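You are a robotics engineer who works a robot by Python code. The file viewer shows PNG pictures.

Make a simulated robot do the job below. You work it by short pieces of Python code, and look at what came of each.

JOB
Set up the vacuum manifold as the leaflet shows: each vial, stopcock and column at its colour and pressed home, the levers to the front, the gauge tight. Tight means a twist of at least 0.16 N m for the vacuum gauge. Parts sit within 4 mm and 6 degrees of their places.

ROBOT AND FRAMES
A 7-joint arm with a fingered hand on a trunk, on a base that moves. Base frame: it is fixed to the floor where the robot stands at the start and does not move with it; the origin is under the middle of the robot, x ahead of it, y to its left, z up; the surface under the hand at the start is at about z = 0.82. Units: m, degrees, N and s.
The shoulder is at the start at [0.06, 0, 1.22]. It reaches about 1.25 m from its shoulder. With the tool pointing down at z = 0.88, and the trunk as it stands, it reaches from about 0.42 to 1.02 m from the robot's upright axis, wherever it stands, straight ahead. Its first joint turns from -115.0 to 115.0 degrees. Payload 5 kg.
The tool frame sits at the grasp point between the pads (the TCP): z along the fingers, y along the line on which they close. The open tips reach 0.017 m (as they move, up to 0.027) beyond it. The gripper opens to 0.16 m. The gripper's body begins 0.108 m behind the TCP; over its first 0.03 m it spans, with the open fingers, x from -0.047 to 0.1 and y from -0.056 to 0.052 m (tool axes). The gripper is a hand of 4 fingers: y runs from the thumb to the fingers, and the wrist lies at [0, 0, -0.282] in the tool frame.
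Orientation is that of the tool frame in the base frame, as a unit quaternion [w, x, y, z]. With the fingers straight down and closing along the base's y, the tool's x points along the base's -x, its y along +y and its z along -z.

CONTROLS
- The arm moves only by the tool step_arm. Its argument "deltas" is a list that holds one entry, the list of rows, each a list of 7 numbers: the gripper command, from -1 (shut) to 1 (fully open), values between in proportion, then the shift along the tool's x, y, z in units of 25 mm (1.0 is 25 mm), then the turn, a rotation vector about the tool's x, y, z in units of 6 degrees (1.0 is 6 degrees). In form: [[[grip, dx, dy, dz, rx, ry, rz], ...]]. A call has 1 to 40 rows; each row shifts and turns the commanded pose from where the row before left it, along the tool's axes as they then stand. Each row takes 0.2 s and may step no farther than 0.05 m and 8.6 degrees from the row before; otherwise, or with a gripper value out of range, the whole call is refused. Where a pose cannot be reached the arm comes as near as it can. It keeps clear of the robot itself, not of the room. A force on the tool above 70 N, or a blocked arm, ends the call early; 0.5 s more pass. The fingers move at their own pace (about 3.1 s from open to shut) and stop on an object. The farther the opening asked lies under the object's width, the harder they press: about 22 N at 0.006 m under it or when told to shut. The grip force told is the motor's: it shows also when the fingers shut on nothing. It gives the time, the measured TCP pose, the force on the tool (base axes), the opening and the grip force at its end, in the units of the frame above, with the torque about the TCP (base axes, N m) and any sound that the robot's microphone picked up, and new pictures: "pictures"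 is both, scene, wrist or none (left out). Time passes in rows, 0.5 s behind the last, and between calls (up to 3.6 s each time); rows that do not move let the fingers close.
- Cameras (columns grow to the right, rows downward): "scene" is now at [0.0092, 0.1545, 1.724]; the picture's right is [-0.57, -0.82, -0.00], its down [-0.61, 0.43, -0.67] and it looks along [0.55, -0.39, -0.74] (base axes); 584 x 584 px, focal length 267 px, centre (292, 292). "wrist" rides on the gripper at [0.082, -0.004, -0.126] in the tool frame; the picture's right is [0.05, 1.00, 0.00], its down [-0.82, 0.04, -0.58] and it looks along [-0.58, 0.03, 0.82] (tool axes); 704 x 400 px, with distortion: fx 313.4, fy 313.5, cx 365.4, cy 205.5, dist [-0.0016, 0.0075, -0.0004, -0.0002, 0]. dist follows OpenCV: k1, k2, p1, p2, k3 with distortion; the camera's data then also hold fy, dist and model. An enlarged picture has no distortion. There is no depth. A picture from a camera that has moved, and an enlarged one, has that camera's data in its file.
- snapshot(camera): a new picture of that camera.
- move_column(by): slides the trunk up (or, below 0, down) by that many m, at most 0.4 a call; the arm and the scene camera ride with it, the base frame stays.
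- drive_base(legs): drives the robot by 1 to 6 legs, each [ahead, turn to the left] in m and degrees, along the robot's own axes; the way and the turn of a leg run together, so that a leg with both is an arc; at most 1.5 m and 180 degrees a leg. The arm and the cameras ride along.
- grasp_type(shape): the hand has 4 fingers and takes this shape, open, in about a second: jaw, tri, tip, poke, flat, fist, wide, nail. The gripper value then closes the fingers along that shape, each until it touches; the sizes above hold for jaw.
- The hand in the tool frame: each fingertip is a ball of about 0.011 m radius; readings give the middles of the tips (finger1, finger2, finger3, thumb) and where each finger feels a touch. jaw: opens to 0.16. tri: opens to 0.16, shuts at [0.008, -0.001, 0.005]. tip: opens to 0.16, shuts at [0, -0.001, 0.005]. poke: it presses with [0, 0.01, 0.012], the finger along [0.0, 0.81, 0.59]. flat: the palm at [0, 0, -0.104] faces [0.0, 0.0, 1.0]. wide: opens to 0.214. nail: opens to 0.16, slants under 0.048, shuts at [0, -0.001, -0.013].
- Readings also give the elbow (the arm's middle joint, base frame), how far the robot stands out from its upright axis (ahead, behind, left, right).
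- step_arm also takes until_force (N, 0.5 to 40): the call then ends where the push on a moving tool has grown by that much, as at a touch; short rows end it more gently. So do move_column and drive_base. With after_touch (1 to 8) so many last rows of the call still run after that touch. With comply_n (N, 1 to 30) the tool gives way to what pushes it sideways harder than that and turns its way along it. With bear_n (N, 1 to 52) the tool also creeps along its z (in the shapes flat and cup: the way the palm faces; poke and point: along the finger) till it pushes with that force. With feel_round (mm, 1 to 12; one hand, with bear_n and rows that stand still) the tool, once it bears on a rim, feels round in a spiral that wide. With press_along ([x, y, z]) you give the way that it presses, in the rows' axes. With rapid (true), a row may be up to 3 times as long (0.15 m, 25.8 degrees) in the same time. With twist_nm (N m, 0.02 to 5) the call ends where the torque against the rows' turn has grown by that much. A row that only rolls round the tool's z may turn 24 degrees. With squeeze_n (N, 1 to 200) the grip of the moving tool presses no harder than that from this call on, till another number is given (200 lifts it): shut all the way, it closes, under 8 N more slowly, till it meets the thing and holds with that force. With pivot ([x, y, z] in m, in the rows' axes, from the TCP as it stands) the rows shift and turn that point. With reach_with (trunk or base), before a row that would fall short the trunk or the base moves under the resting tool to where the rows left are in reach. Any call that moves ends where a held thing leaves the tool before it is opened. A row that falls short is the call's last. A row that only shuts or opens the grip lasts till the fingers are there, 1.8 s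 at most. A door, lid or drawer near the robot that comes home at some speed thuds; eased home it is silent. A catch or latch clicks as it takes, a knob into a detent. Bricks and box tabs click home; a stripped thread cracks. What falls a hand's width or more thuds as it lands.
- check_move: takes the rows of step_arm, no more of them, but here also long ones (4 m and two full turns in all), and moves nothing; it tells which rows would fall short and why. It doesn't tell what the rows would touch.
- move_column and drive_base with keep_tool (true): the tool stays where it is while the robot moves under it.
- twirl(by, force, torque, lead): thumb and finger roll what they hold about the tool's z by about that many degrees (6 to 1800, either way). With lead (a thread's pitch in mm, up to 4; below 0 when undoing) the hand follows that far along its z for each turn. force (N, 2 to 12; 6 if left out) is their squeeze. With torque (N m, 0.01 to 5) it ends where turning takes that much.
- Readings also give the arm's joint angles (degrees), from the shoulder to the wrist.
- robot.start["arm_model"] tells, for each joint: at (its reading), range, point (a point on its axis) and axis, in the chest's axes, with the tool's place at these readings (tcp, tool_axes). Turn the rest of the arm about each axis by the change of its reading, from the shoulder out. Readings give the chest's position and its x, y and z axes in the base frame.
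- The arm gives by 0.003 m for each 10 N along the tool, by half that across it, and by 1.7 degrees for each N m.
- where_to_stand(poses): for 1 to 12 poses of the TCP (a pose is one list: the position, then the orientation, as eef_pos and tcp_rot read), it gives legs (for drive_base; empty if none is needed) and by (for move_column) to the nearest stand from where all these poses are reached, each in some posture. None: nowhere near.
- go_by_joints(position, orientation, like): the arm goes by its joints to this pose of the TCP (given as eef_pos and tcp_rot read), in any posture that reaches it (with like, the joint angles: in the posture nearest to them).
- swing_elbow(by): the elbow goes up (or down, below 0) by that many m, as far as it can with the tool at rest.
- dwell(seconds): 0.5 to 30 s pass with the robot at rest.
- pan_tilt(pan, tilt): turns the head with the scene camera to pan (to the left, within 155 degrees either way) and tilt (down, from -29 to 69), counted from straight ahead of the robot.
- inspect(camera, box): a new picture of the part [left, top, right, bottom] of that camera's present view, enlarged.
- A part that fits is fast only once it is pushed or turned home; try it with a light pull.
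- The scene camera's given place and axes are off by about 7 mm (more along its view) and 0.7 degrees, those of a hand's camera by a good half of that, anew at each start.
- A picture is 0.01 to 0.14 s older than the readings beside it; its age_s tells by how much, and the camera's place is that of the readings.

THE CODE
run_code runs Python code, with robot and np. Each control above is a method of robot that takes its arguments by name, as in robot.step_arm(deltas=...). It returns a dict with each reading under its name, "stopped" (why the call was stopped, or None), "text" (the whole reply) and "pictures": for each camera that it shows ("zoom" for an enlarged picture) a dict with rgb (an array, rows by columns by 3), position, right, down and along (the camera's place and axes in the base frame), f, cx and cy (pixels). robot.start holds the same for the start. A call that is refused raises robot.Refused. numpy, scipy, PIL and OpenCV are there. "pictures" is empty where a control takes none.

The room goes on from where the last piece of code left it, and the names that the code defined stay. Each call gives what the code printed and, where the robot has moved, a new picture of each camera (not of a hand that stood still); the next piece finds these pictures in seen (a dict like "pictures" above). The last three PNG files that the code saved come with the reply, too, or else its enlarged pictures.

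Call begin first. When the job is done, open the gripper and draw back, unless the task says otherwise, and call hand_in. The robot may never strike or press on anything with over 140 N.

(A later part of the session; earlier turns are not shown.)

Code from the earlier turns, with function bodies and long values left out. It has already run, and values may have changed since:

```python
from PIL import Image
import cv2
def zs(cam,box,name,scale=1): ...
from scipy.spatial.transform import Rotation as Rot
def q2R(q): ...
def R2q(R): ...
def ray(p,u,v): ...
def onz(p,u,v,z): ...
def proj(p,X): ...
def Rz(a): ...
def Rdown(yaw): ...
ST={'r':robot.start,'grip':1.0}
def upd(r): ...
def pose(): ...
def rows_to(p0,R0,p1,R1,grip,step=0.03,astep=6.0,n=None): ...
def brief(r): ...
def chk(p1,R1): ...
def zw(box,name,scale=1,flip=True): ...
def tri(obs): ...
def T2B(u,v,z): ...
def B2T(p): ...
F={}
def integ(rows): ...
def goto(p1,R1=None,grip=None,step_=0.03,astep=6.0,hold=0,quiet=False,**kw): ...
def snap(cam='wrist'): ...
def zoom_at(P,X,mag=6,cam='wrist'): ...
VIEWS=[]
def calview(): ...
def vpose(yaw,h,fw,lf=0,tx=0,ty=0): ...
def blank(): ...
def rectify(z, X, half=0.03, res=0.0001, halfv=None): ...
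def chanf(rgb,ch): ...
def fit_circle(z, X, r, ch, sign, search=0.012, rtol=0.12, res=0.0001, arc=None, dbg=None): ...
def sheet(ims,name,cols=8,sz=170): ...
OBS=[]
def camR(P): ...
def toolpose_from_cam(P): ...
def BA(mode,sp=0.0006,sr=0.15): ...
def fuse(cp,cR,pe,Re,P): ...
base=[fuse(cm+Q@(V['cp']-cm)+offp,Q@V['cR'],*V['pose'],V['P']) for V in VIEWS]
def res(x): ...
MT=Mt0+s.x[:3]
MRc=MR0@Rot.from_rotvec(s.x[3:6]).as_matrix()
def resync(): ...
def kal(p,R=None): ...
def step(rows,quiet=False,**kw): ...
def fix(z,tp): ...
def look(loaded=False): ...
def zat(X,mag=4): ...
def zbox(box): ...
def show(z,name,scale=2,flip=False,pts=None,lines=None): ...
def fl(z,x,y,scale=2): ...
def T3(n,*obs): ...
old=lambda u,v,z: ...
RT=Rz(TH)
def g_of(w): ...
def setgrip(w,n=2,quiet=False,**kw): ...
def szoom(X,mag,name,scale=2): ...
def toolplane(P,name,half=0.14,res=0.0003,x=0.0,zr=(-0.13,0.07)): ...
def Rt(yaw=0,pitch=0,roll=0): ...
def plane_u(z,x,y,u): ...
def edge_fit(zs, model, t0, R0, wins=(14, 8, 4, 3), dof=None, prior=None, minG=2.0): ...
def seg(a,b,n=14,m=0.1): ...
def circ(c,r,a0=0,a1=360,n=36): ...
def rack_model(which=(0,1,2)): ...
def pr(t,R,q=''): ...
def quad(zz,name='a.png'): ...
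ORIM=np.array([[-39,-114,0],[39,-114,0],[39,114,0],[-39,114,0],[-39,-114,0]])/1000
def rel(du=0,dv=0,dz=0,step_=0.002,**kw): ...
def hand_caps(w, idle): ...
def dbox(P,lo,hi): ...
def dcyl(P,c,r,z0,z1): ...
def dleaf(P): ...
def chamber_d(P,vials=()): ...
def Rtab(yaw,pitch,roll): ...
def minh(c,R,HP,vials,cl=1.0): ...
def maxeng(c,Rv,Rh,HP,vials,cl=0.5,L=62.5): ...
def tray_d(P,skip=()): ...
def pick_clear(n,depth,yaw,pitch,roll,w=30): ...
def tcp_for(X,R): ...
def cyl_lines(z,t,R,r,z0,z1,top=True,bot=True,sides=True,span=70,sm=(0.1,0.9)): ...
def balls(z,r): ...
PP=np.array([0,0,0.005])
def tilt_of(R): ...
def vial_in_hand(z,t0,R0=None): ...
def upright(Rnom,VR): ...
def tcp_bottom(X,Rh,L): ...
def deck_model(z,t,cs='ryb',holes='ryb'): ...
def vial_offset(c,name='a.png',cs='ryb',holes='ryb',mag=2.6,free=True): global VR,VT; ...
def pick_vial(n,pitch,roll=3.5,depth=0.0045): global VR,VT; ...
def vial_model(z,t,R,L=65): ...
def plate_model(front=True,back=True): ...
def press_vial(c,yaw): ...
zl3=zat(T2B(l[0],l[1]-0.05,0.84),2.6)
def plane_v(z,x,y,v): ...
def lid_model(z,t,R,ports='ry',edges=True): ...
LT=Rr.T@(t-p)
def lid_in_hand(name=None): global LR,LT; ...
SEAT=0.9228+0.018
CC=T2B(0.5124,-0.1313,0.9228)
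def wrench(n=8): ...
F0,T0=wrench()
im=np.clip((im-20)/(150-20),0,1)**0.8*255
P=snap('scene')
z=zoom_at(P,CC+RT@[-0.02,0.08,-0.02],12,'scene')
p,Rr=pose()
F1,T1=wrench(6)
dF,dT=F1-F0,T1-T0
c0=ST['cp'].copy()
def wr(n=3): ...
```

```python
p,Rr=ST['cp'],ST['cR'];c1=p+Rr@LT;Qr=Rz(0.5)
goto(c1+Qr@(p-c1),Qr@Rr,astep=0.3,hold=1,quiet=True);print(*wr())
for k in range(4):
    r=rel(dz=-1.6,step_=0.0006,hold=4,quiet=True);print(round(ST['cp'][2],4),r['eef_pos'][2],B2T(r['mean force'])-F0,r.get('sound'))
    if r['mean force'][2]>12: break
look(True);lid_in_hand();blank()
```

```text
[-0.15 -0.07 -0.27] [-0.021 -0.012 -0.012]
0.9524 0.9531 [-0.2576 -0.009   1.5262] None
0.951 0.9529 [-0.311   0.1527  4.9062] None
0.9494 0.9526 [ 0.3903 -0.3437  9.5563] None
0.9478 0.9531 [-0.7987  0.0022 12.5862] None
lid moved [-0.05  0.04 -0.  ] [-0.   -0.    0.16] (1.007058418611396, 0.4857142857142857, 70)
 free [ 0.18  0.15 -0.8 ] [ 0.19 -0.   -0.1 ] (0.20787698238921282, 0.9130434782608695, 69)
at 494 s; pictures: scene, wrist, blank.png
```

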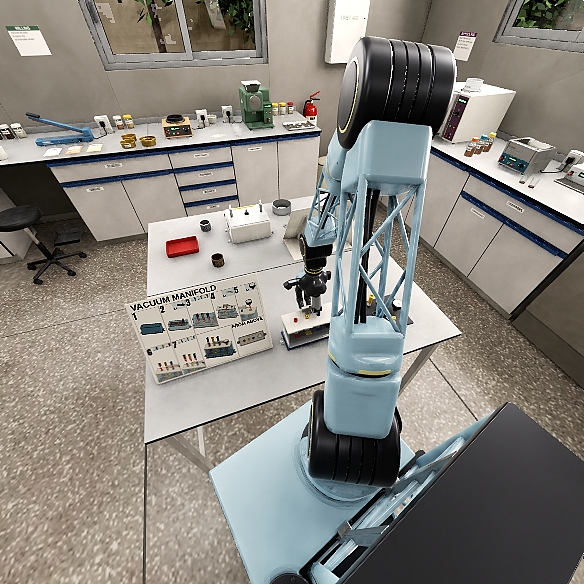

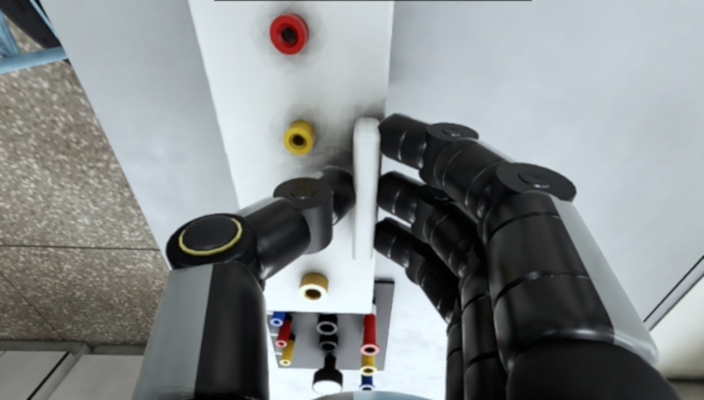

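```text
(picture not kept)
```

```python
rel(dz=5.0,quiet=True,hold=1)
r=setgrip(0.024,quiet=True)
r=rel(dz=50,step_=0.006)
goto(T2B(0.52,-0.16,1.06),Rt(-45),grip=g_of(0.09),quiet=True)
goto(T2B(0.44,-0.14,1.05),Rt(0),quiet=True,hold=3)
look();zs1=zat(CC+[0,0,0.02],2.0);show(zs1,'a.png',2,True)
p1=T2B(0.40,-0.20,0.97)
chk(p1,Rt(-35,-48,0))
```

```text
t=499.2 p=[ 0.4932 -0.2628  1.0041] rpy=[  -0.73   -0.02 -106.01] F=[-0.4, 0.6, -0.1] T=[0.0, 0.01, 0.01] open=0.025 ff=0.2 stop=None {"joints allow a turn about the tool's z of": [250.0, -220.0]}
would fall short: row 3, 4, 5, 6, 7, 8 (row 3: joint 4 at its end (1 is at the shoulder); short by 0.013 m and 7.0 degrees; the last pose is in reach with the trunk moved by 0.25 m; with reach_with the robot looks for a place from which the rows are in reach)
fingertips at the last pose, as now bent (base frame): [[0.369, -0.25, 0.944], [0.382, -0.265, 0.966], [0.395, -0.281, 0.988], [0.295, -0.336, 0.968]]
at 504 s; pictures: scene, wrist, a.png
```

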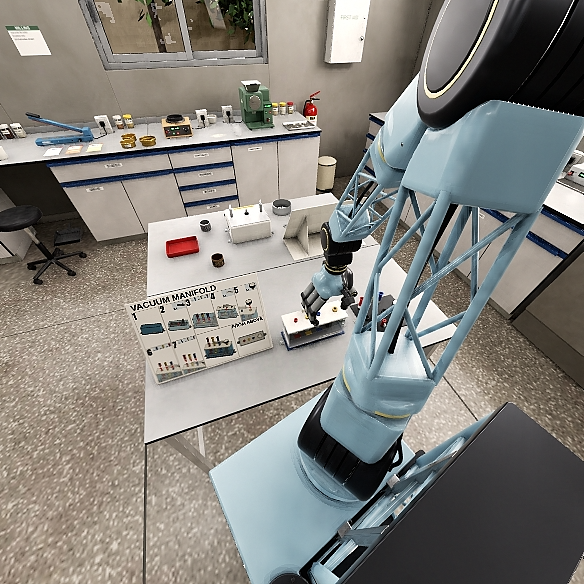

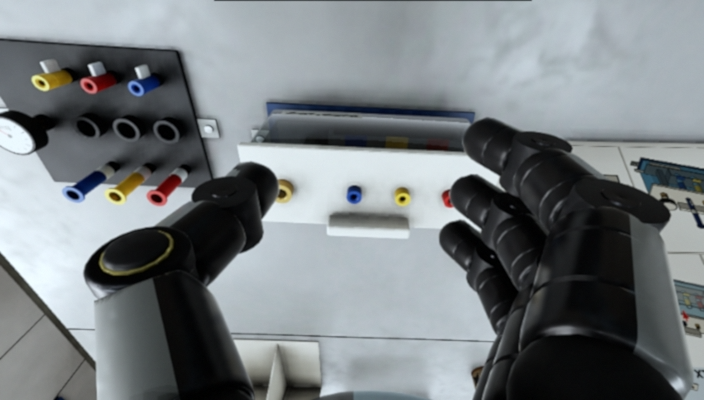

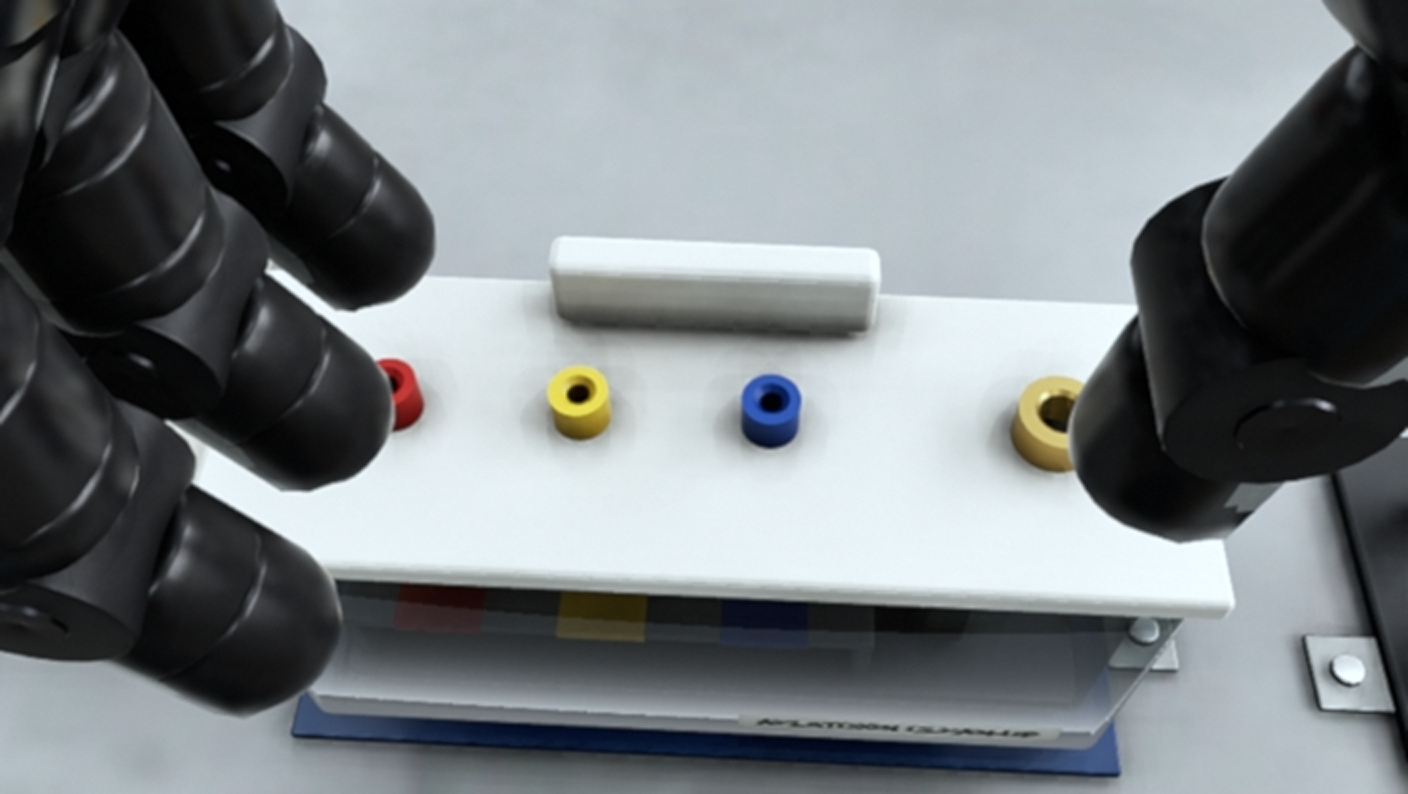

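```python
goto(T2B(0.55,-0.30,1.06),Rt(20),quiet=True)
for pp,RR in [(T2B(0.54,-0.31,0.96),Rt(75,-48,0)),(T2B(0.58,-0.30,0.96),Rt(100,-48,0)),(T2B(0.52,-0.31,0.96),Rt(55,-48,0))]: chk(pp,RR)
blank()
```

```text
would fall short: row 7, 8, 9 (row 7: the arm would meet the robot's body; short by 0.008 m and 5.0 degrees; another posture of the arm reaches the last pose; with reach_with the robot looks for a place from which the rows are in reach)
fingertips at the last pose, as now bent (base frame): [[0.388, -0.424, 0.934], [0.398, -0.406, 0.956], [0.408, -0.389, 0.978], [0.494, -0.464, 0.958]]
would fall short: row 12 (row 12: the arm would meet the robot's body; short by 0.007 m and 6.0 degrees; another posture of the arm reaches the last pose; with reach_with the robot looks for a place from which the rows are in reach)
fingertips at the last pose, as now bent (base frame): [[0.428, -0.449, 0.934], [0.43, -0.429, 0.956], [0.432, -0.409, 0.978], [0.541, -0.441, 0.958]]
would fall short: row 6, 7, 8 (row 6: the arm would meet the robot's body; short by 0.012 m and 7.0 degrees; another posture of the arm reaches the last pose; with reach_with the robot looks for a place from which the rows are in reach)
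fingertips at the last pose, as now bent (base frame): [[0.377, -0.401, 0.934], [0.392, -0.388, 0.956], [0.408, -0.375, 0.978], [0.463, -0.475, 0.958]]
at 505 s; pictures: scene, wrist, blank.png
```

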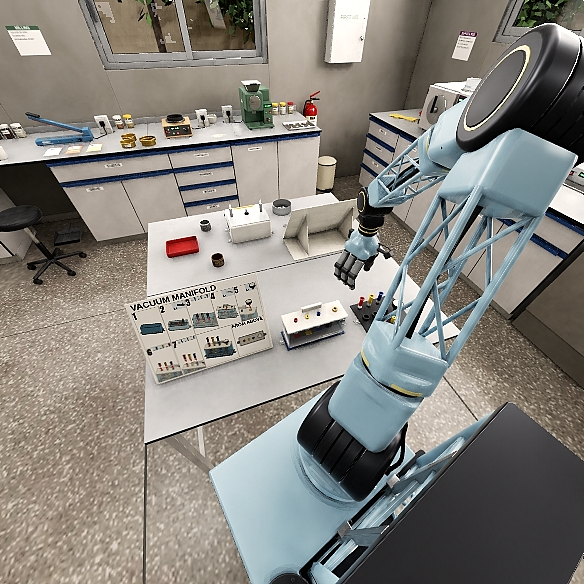

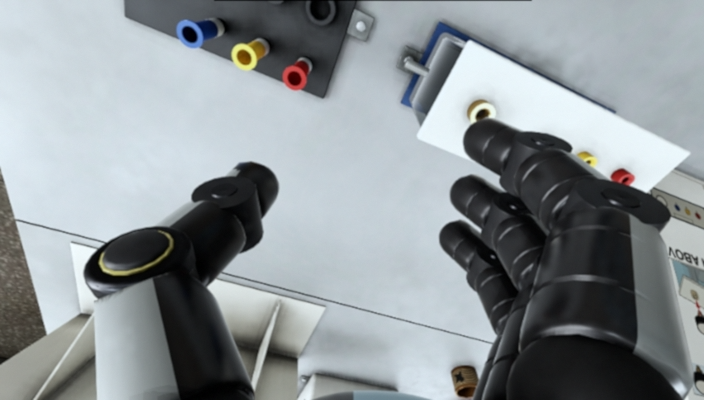

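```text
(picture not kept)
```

```python
goto(T2B(0.68,-0.27,1.03),Rt(70,-10,0),quiet=True)
p0,R0=ST['cp'],ST['cR'];pp,RR=T2B(0.68,-0.27,0.915),Rt(118,-35,0)
t=robot.check_move(deltas=[rows_to(p0,R0,pp,RR,0.1,0.02,6)])['text'];print(t)
if t.startswith('every'):
    r=goto(pp,RR,step_=0.012,hold=3);print(r['joint angles'])
    look();zs2=zat(CC+RT@[0.02,-0.05,0.0],2.4);show(zs2,'a.png',2,True,lines=[CC+ORIM@RT.T])
    z=zat(CC+RT@[0.038,-0.114,0.0],6);show(z,'b.png',2,True,pts=[CC+RT@[0.038,-0.114,0.0]])
```

```text
would fall short: row 6, 7, 8, 9 (row 6: joint 7 at its end (1 is at the shoulder); short by 0.003 m and 2.0 degrees; another posture of the arm reaches the last pose; with reach_with the robot looks for a place from which the rows are in reach)
fingertips at the last pose, as now bent (base frame): [[0.539, -0.468, 0.893], [0.533, -0.444, 0.91], [0.528, -0.42, 0.928], [0.643, -0.421, 0.913]]
at 508 s; pictures: scene, wrist
```

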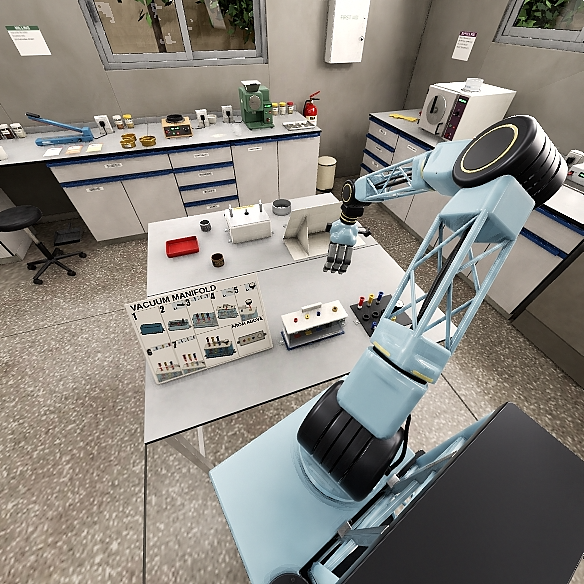

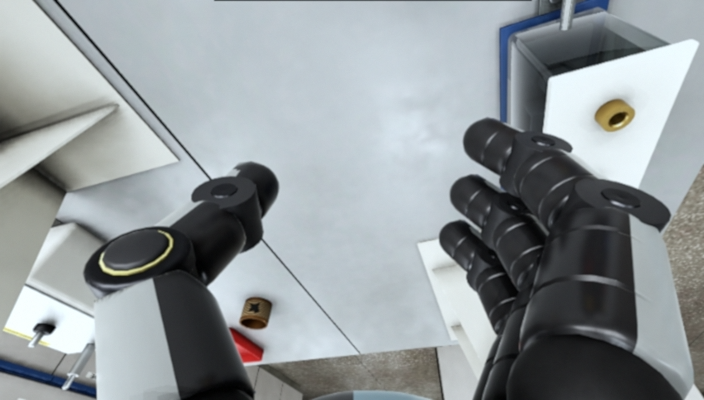

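```python
goto(T2B(0.68,-0.2,1.03),Rt(-60,0,0),quiet=True)
goto(T2B(0.68,-0.16,1.03),Rt(-180,0,0),quiet=True)
p0,R0=ST['cp'],ST['cR'];pp,RR=T2B(0.65,-0.15,0.90),Rt(-180,-35,0)
t=robot.check_move(deltas=[rows_to(p0,R0,pp,RR,0.1,0.02,6)])['text'];print(t)
if t.startswith('every'):
    r=goto(pp,RR,step_=0.012,hold=3,grip=g_of(0.14));print(r['joint angles'],r['elbow'])
    look();zs2=zat(CC+RT@[0.038,-0.0,-0.01],2.0);show(zs2,'a.png',2,True)
    z=zat(CC+RT@[0.038,-0.04,0.0],6);show(z,'b.png',2,True,pts=[CC+RT@[0.038,-0.04,0.0],CC+RT@[0.038,-0.04,0.005]])
```

```text
every row is in reach
fingertips at the last pose, as now bent (base frame): [[0.596, -0.371, 0.878], [0.572, -0.365, 0.895], [0.548, -0.358, 0.912], [0.602, -0.257, 0.897]]
t=520.4 p=[ 0.5908 -0.3125  0.9019] rpy=[  0.16 -35.1  165.  ] F=[0.5, 0.5, -0.7] T=[0.02, 0.01, 0.0] open=0.1388 ff=0.1 stop=None {'mean force': [-0.18, -0.26, -0.2], "joints allow a turn about the tool's z of": [140.0, -290.0]}
[15.6, 58.5, -18.3, 83.0, 6.9, 74.4, 70.8] [0.487, -0.1327, 1.4442]
at 520 s; pictures: scene, wrist, a.png, b.png
```

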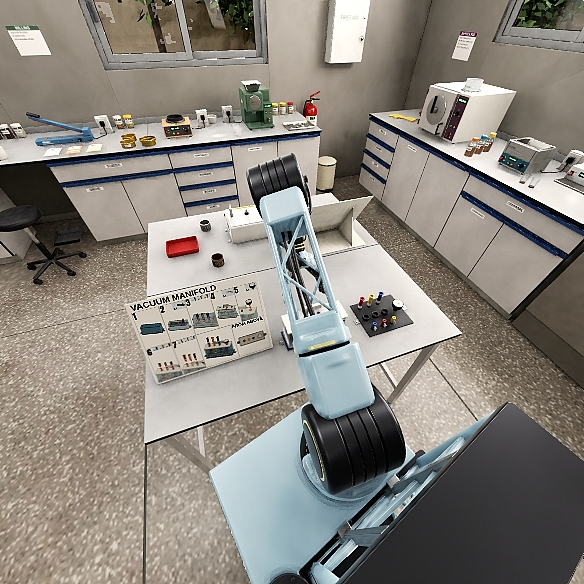

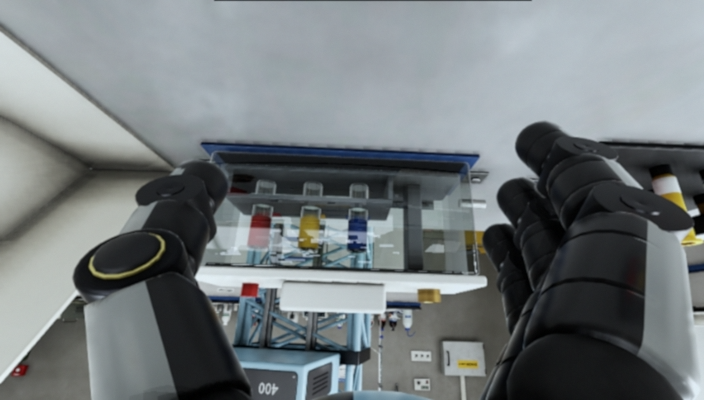

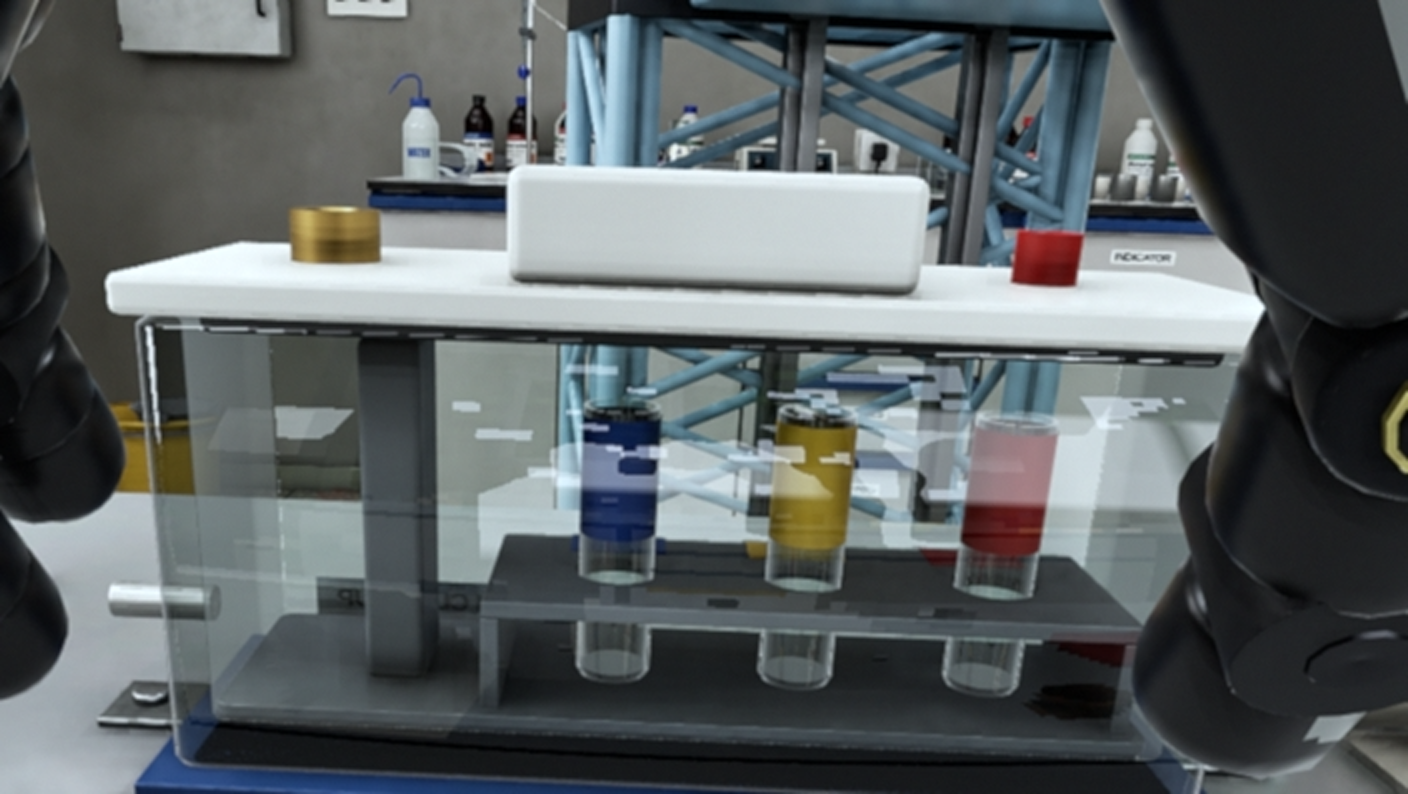

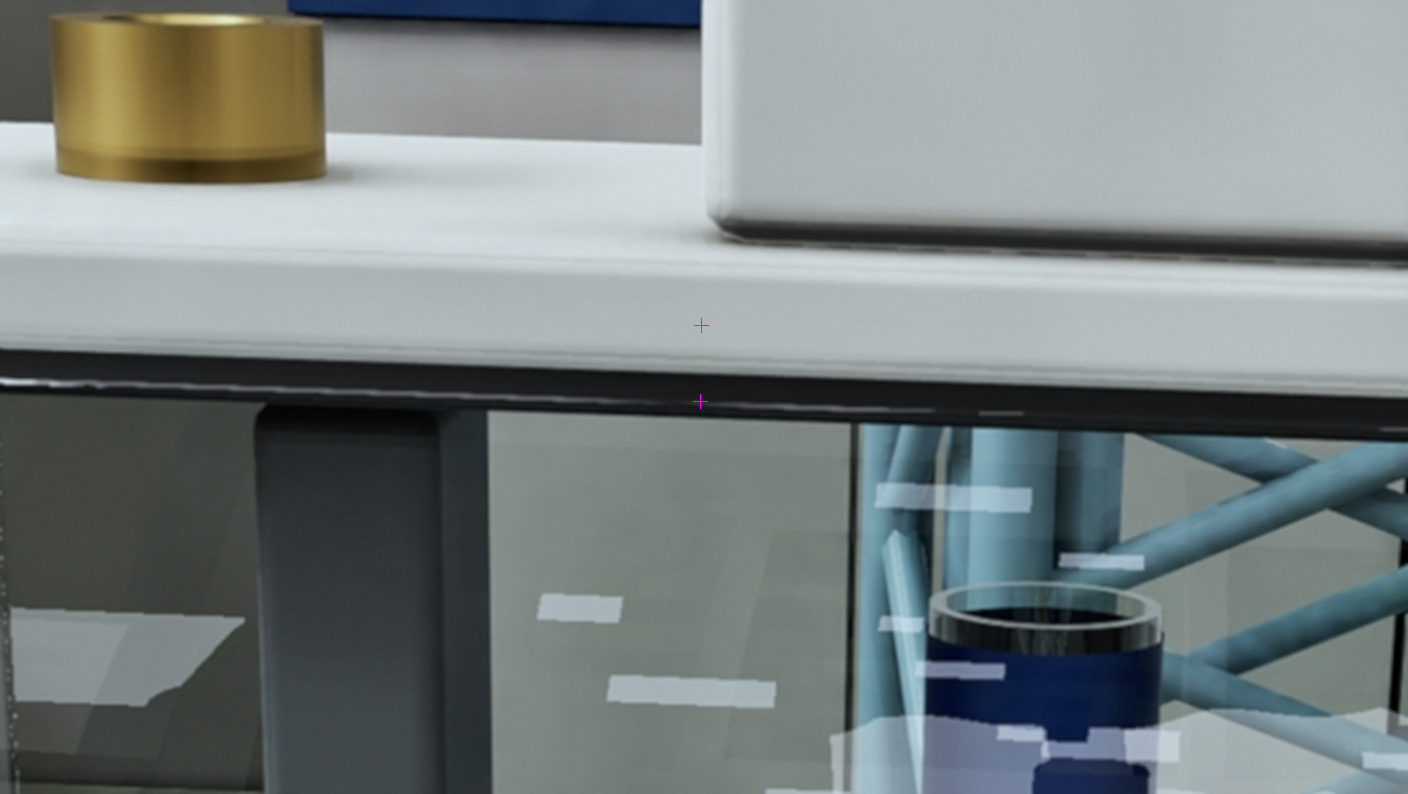

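```python
z=zat(CC+RT@[0.038,-0.108,0.0],8);show(z,'b.png',1.6,True,pts=[CC+RT@[0.038,-0.114,0.0],CC+RT@[0.038,-0.114,0.005]])
```

```text
at 520 s; pictures: b.png
```

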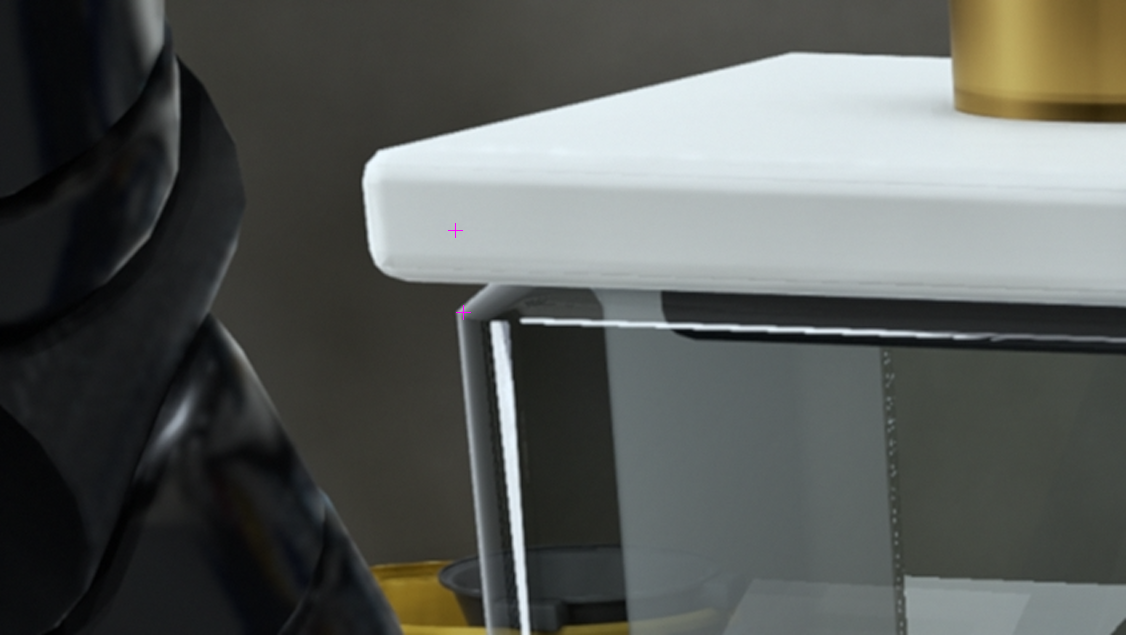

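```python
r=goto(T2B(0.67,-0.15,0.93),step_=0.015,quiet=True)
r=goto(T2B(0.66,-0.49,0.93),step_=0.02,quiet=True)
r=goto(T2B(0.65,-0.50,0.885),Rt(-180,-33,0),step_=0.015,hold=3)
look();zg=zat(F['gauge']+[0,0,-0.018],5);
g=rectify(zg,F['gauge'],0.03,0.0001)
def side_view(z,X,half=(0.035,0.035),res=0.00008):
    # image on the vertical plane through X that faces the camera; up is up
    d=X-z['position'];d[2]=0;d/=np.linalg.norm(d);a=np.cross(d,[0,0,1.])
    ys=np.arange(-half[0],half[0],res);zs_=np.arange(half[1],-half[1],-res)
    Z,Y=np.meshgrid(zs_,ys,indexing='ij')
    uv=proj(z,X+np.outer(Y.ravel(),a)+np.outer(Z.ravel(),[0,0,1.])).astype(np.float32)
    im=cv2.remap(z['rgb'],uv[:,0].reshape(Y.shape),uv[:,1].reshape(Y.shape),cv2.INTER_CUBIC)
    im=(255*(im/255.)**0.6).astype(np.uint8)
    for zz_ in np.arange(np.ceil((X[2]-half[1])*200)/200,X[2]+half[1],0.005):
        i=int((X[2]+half[1]-zz_)/res);cv2.line(im,(0,i),(25,i),(0,255,0),1);cv2.line(im,(im.shape[1]//2-6,i),(im.shape[1]//2+6,i),(0,255,0),1);cv2.putText(im,str(int(round(zz_*1000))),(28,i+4),0,0.45,(0,160,0))
    for y in np.arange(-0.03,0.031,0.005):
        j=int((y+half[0])/res);cv2.line(im,(j,0),(j,12),(0,255,0),1)
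    print('elevation',np.degrees(np.arctan2(z['position'][2]-X[2],np.linalg.norm((z['position']-X)[:2]))))
    return im
Image.fromarray(side_view(zg,F['gauge']+[0,0,-0.02])).save('a.png')
zc=zat(F['cb']+[0,0,-0.035],3.2);Image.fromarray(side_view(zc,F['cb']+[0,0,-0.035],(0.025,0.045),0.0001)).save('b.png')
```

```text
t=527.1 p=[ 0.4982 -0.6522  0.8889] rpy=[  0.12 -33.16 165.09] F=[0.9, -0.7, 0.3] T=[-0.03, 0.03, 0.02] open=0.1388 ff=0.1 stop=None {'mean force': [-0.06, -0.04, -0.09], "joints allow a turn about the tool's z of": [130.0, -240.0]}
elevation 18.841100246045055
elevation 20.53720255445381
at 527 s; pictures: scene, wrist, a.png, b.png
```

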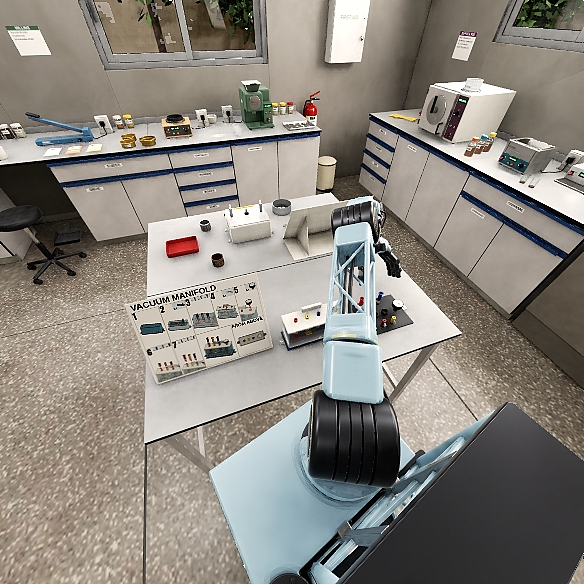

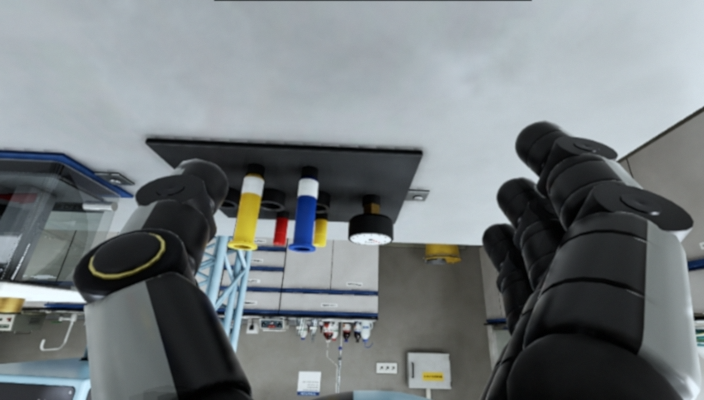

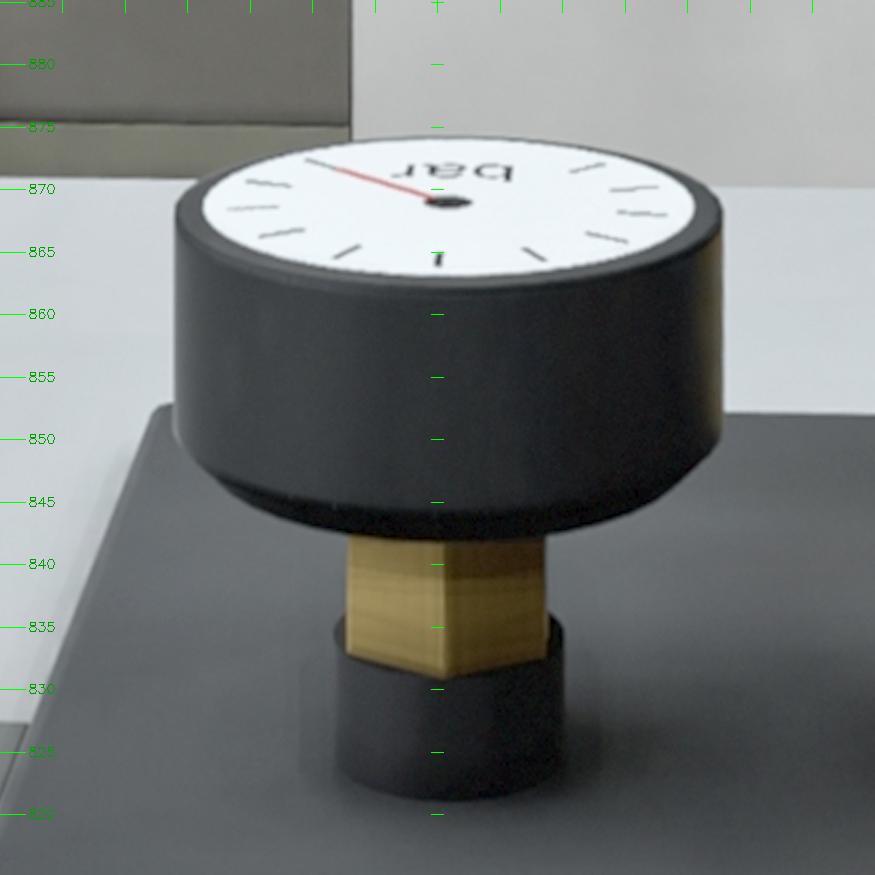

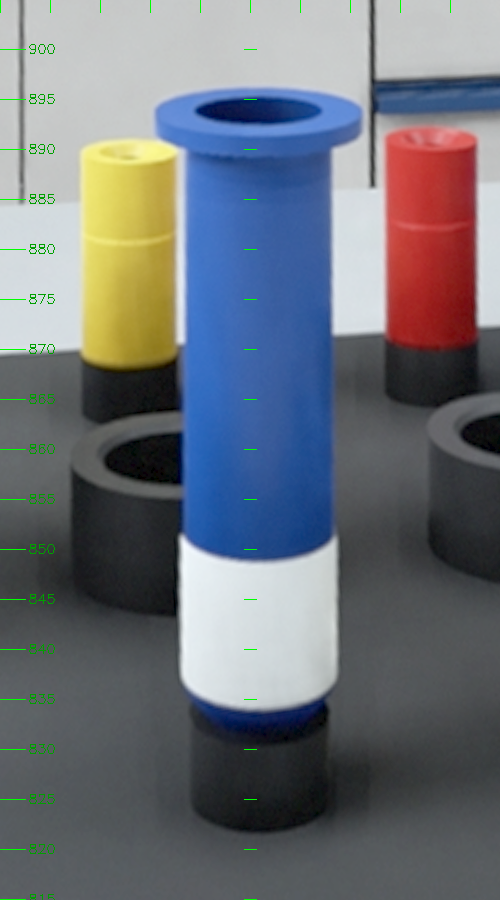

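```python
goto(T2B(0.64,-0.50,0.99),Rt(-180,-15,0),step_=0.02,quiet=True,grip=1)
r=upd(robot.grasp_type(shape='tip'));ST['grip']=1
Rg=Rt(-180,0,0)
goto(F['gauge']+[0,0,0.10],Rg,grip=g_of(0.06),quiet=True)
r=goto(tcp_for(F['gauge']+[0,0,0.022],Rg),Rg,hold=8,step_=0.015)
look();z=zat(F['gauge'],4)
c=fit_circle(z,F['gauge'],0.0198,'min',-1,search=0.004,rtol=0.05);print(B2T(c['X']),c['r'],c['q'])
G0=c['X']
r=goto(tcp_for(G0+[0,0,-0.009],Rg),Rg,hold=3,step_=0.006,until_force=3)
look();z=zat(F['gauge'],3)
c=fit_circle(z,F['gauge'],0.0198,'min',-1,search=0.004,rtol=0.05);print(B2T(c['X']),c['r'],c['q'])
p,Rr=z['tool'];err=c['X']+[0,0,-0.009]-p-Rr@PP;print('err',B2T(err)*1000)
show(z,'a.png',1.5,True)
```

```text
t=534.2 p=[ 0.3558 -0.6253  0.9009] rpy=[  0.26  -0.2  165.18] F=[-0.5, -0.6, -0.2] T=[0.01, -0.02, 0.0] open=0.0605 ff=0.1 stop=None {'mean force': [0.12, 0.07, -0.06], "joints allow a turn about the tool's z of": [180.0, -260.0]}
[ 0.5053 -0.5116  0.8702] 0.01949539526933723 1.0
t=536.2 p=[ 0.3573 -0.6245  0.8695] rpy=[  0.26  -0.2  165.18] F=[-0.7, 0.3, 0.1] T=[0.01, 0.02, 0.0] open=0.0605 ff=0.0 stop=None {'mean force': [0.02, -0.15, -0.06], "joints allow a turn about the tool's z of": [180.0, -260.0]}
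[ 0.5051 -0.5115  0.8702] 0.019477918180928477 1.0
err [-0.3743  0.4512 -1.3836]
at 536 s; pictures: scene, wrist, a.png
```

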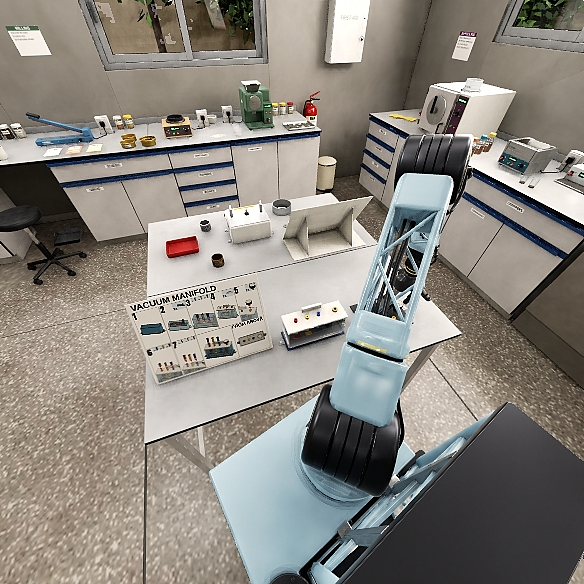

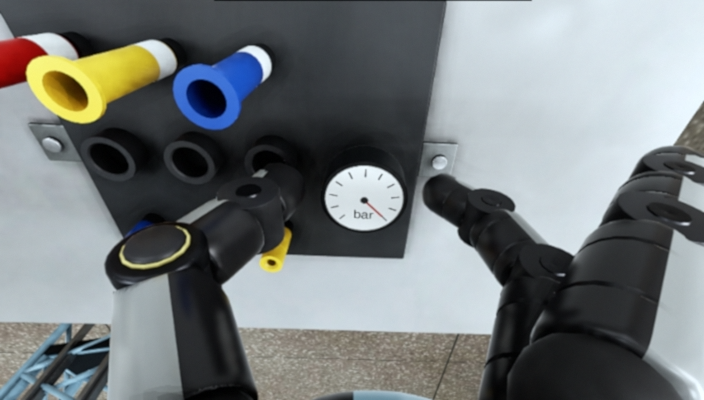

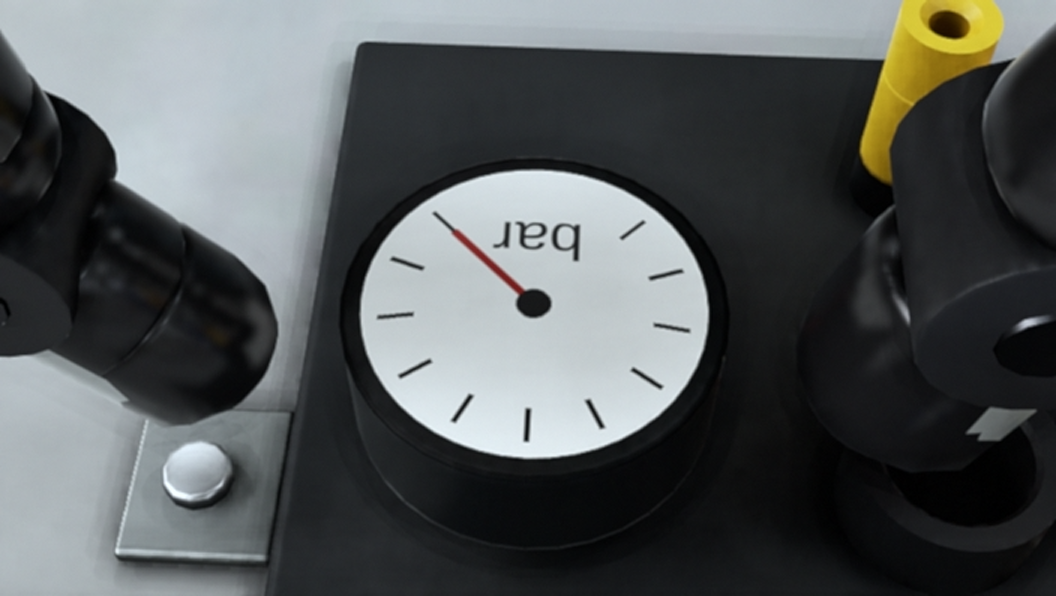

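```python
rs=[]
for i,n,xn,yn,rd,q in OBS:
    if n=='gauge':
        z_=VIEWS[i]['z']['gauge'];rs.append(rd*((F['gauge']-(base[i][0]+base[i][1]@MT))@(base[i][1]@MRc)[:,2]))
RD=float(np.median(rs));print('dial radius',RD,np.std(rs))
def kal(p,R=None):
    if np.linalg.norm(p-ST['cp'])>0.0024: ST['n']=min(ST['n'],2)
    ST['n']=min(ST['n']+1,10);g=1/ST['n']
    ST['cp']=ST['cp']+g*(p-ST['cp'])
    if R is not None: ST['cR']=Rot.from_rotvec(g*Rot.from_matrix(R@ST['cR'].T).as_rotvec()).as_matrix()@ST['cR']
P=snap();ST['cp']=(toolpose_from_cam(P)[0]+pose()[0])/2;ST['n']=2;print(ST['cp'])
def dial(z,t0,R0=None,dof=(0,1,2,3,4)):
    R0=RT if R0 is None else R0
    return edge_fit(z,[circ((0,0,0),RD*1000,0,355,72)],t0,R0,wins=(6,4,3),dof=list(dof),minG=8)
look();z=zat(F['gauge'],4)
c=fit_circle(z,F['gauge'],RD,'min',-1,search=0.004,rtol=0.05)
t,R,q=dial(z,c['X'],dof=(0,1,2));print(B2T(t),q);t_,R,q=dial(z,t);print(B2T(t_),tilt_of(R),q)
p,Rr=z['tool'];err=t+[0,0,-0.009]-p-Rr@PP;print('err',B2T(err)*1000);blank()
```

```text
dial radius 0.019632887373076023 3.9000935743379395e-05
[ 0.357  -0.6251  0.8687]
[ 0.5045 -0.5119  0.8701] (0.02581746392732906, 1.0, 72)
[ 0.5044 -0.5119  0.87  ] [ 0.13 -0.06] (0.05580218382240151, 1.0, 72)
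err [-1.2201  0.3943 -2.5911]
at 536 s; pictures: blank.png
```

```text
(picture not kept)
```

```python
r=goto(ST['cp']+err,hold=2,step_=0.002,quiet=True)
look();z=zat(t,4);t,R,q=dial(z,fit_circle(z,t,RD,'min',-1,search=0.004,rtol=0.05)['X'],dof=(0,1,2))
p,Rr=z['tool'];err=t+[0,0,-0.009]-p-Rr@PP;print('err',B2T(err)*1000)
if np.linalg.norm(err[:2])>0.0004: goto(ST['cp']+err*[1,1,0],hold=1,quiet=True)
r=setgrip(0.048,quiet=True)
r=setgrip(0.0,n=5,squeeze_n=12)
def gauge_in_hand(guess=None):
    global GT,GR
    p,Rr=ST['tp'];g=p+Rr@GT if guess is None else guess
    z=zat(g,4);c=fit_circle(z,g,RD,'min',-1,search=0.004,rtol=0.06)
    t,R,q=dial(z,c['X']);GT=Rr.T@(t-p);GR=Rr.T@R
    print('gauge in tool',(GT*1000).round(2),'tilt',tilt_of(R),q);return t,R,z
look();t,R,z=gauge_in_hand(t)
r=rel(dz=14,step_=0.002,hold=4)
look();t,R,z=gauge_in_hand();show(z,'a.png',1,True)
```

```text
err [-0.2282  0.2022  0.1143]
t=541.7 p=[ 0.3563 -0.6254  0.8674] rpy=[  0.26  -0.2  165.18] F=[-0.6, 0.5, 0.2] T=[0.02, 0.03, 0.0] open=0.0389 ff=12.2 stop=None {'mean force': [0.07, -0.2, -0.22], 'touch': [None, [0.0007, 0.0217, 0.0064], None, [0.0003, -0.022, 0.0033]], "joints allow a turn about the tool's z of": [180.0, -260.0]}
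[[0.0297, 0.0939, 0.0038], [0.0004, 0.0306, 0.0057], [-0.0289, 0.094, 0.0037], [0.0001, -0.0321, 0.0035]]
gauge in tool [-0.36  0.41 -4.38] tilt [ 0.11 -0.85] (0.03383364307862624, 1.0, 72)
t=544.0 p=[ 0.3559 -0.624   0.8792] rpy=[  0.26  -0.2  165.07] F=[-0.3, 0.3, -0.7] T=[0.01, -0.03, -0.02] open=0.0389 ff=11.9 stop=None {'mean force': [-0.05, 0.11, -0.4], 'touch': [None, [0.0001, 0.0221, 0.0061], None, [0.0006, -0.0217, 0.0032]], "joints allow a turn about the tool's z of": [180.0, -260.0]}
gauge in tool [-0.35  0.43 -4.39] tilt [ 0.11 -0.85] (0.01573897954116274, 1.0, 72)
at 544 s; pictures: scene, wrist, a.png
```

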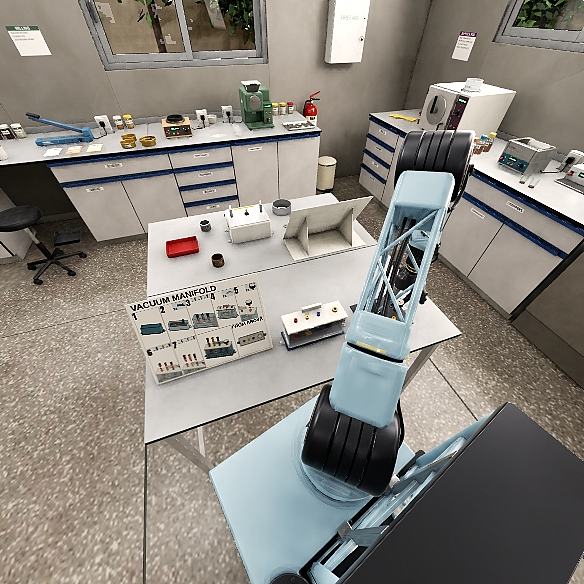

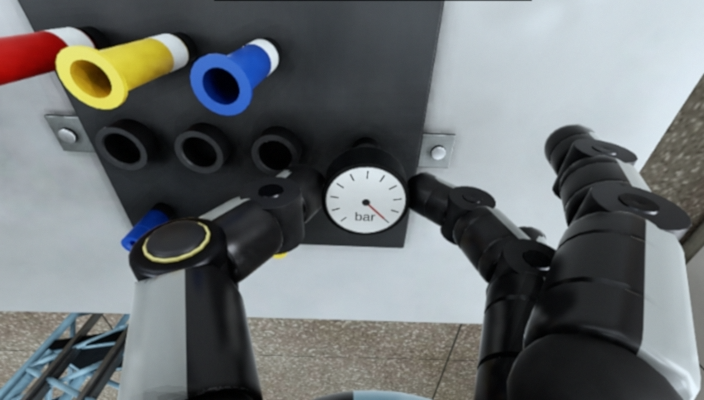

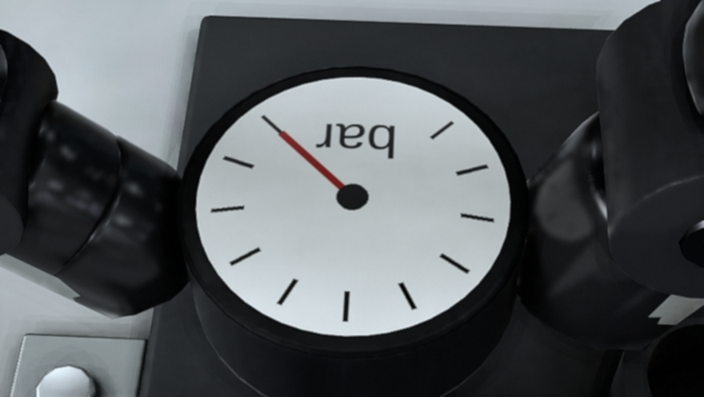

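```python
LW=T2B(0.5124,-0.1313,0.944);LWR=RT.copy()
PV={'r':0.075,'y':0.030,'b':-0.015,'g':-0.082}
port=lambda c:LW+LWR@[0,PV[c],0]
Rg=upright(Rt(-180,0,0),GR)
GL=0.043
rel(dz=150,step_=0.02,quiet=True)
r=goto(port('g')+[0,0,0.05+GL]-Rg@GT,Rg,step_=0.02,hold=3)
look();z=zbox([100,20,500,247]);show(z,'a.png',2,True,pts=[port(c) for c in PV])
P=snap('scene');z=zoom_at(P,port('g')+[0,0,0.04],8,'scene');show(z,'b.png',1)
```

```text
t=549.7 p=[ 0.439  -0.3354  1.0324] rpy=[  1.18  -0.19 165.05] F=[0.5, -0.2, -1.3] T=[-0.05, -0.01, 0.02] open=0.0389 ff=12.1 stop=None {'mean force': [0.02, 0.3, -0.4], 'touch': [None, [-0.0002, 0.0224, 0.0059], None, [0.0008, -0.0222, 0.0043]], "joints allow a turn about the tool's z of": [170.0, -300.0]}
at 550 s; pictures: scene, wrist, a.png, b.png
```

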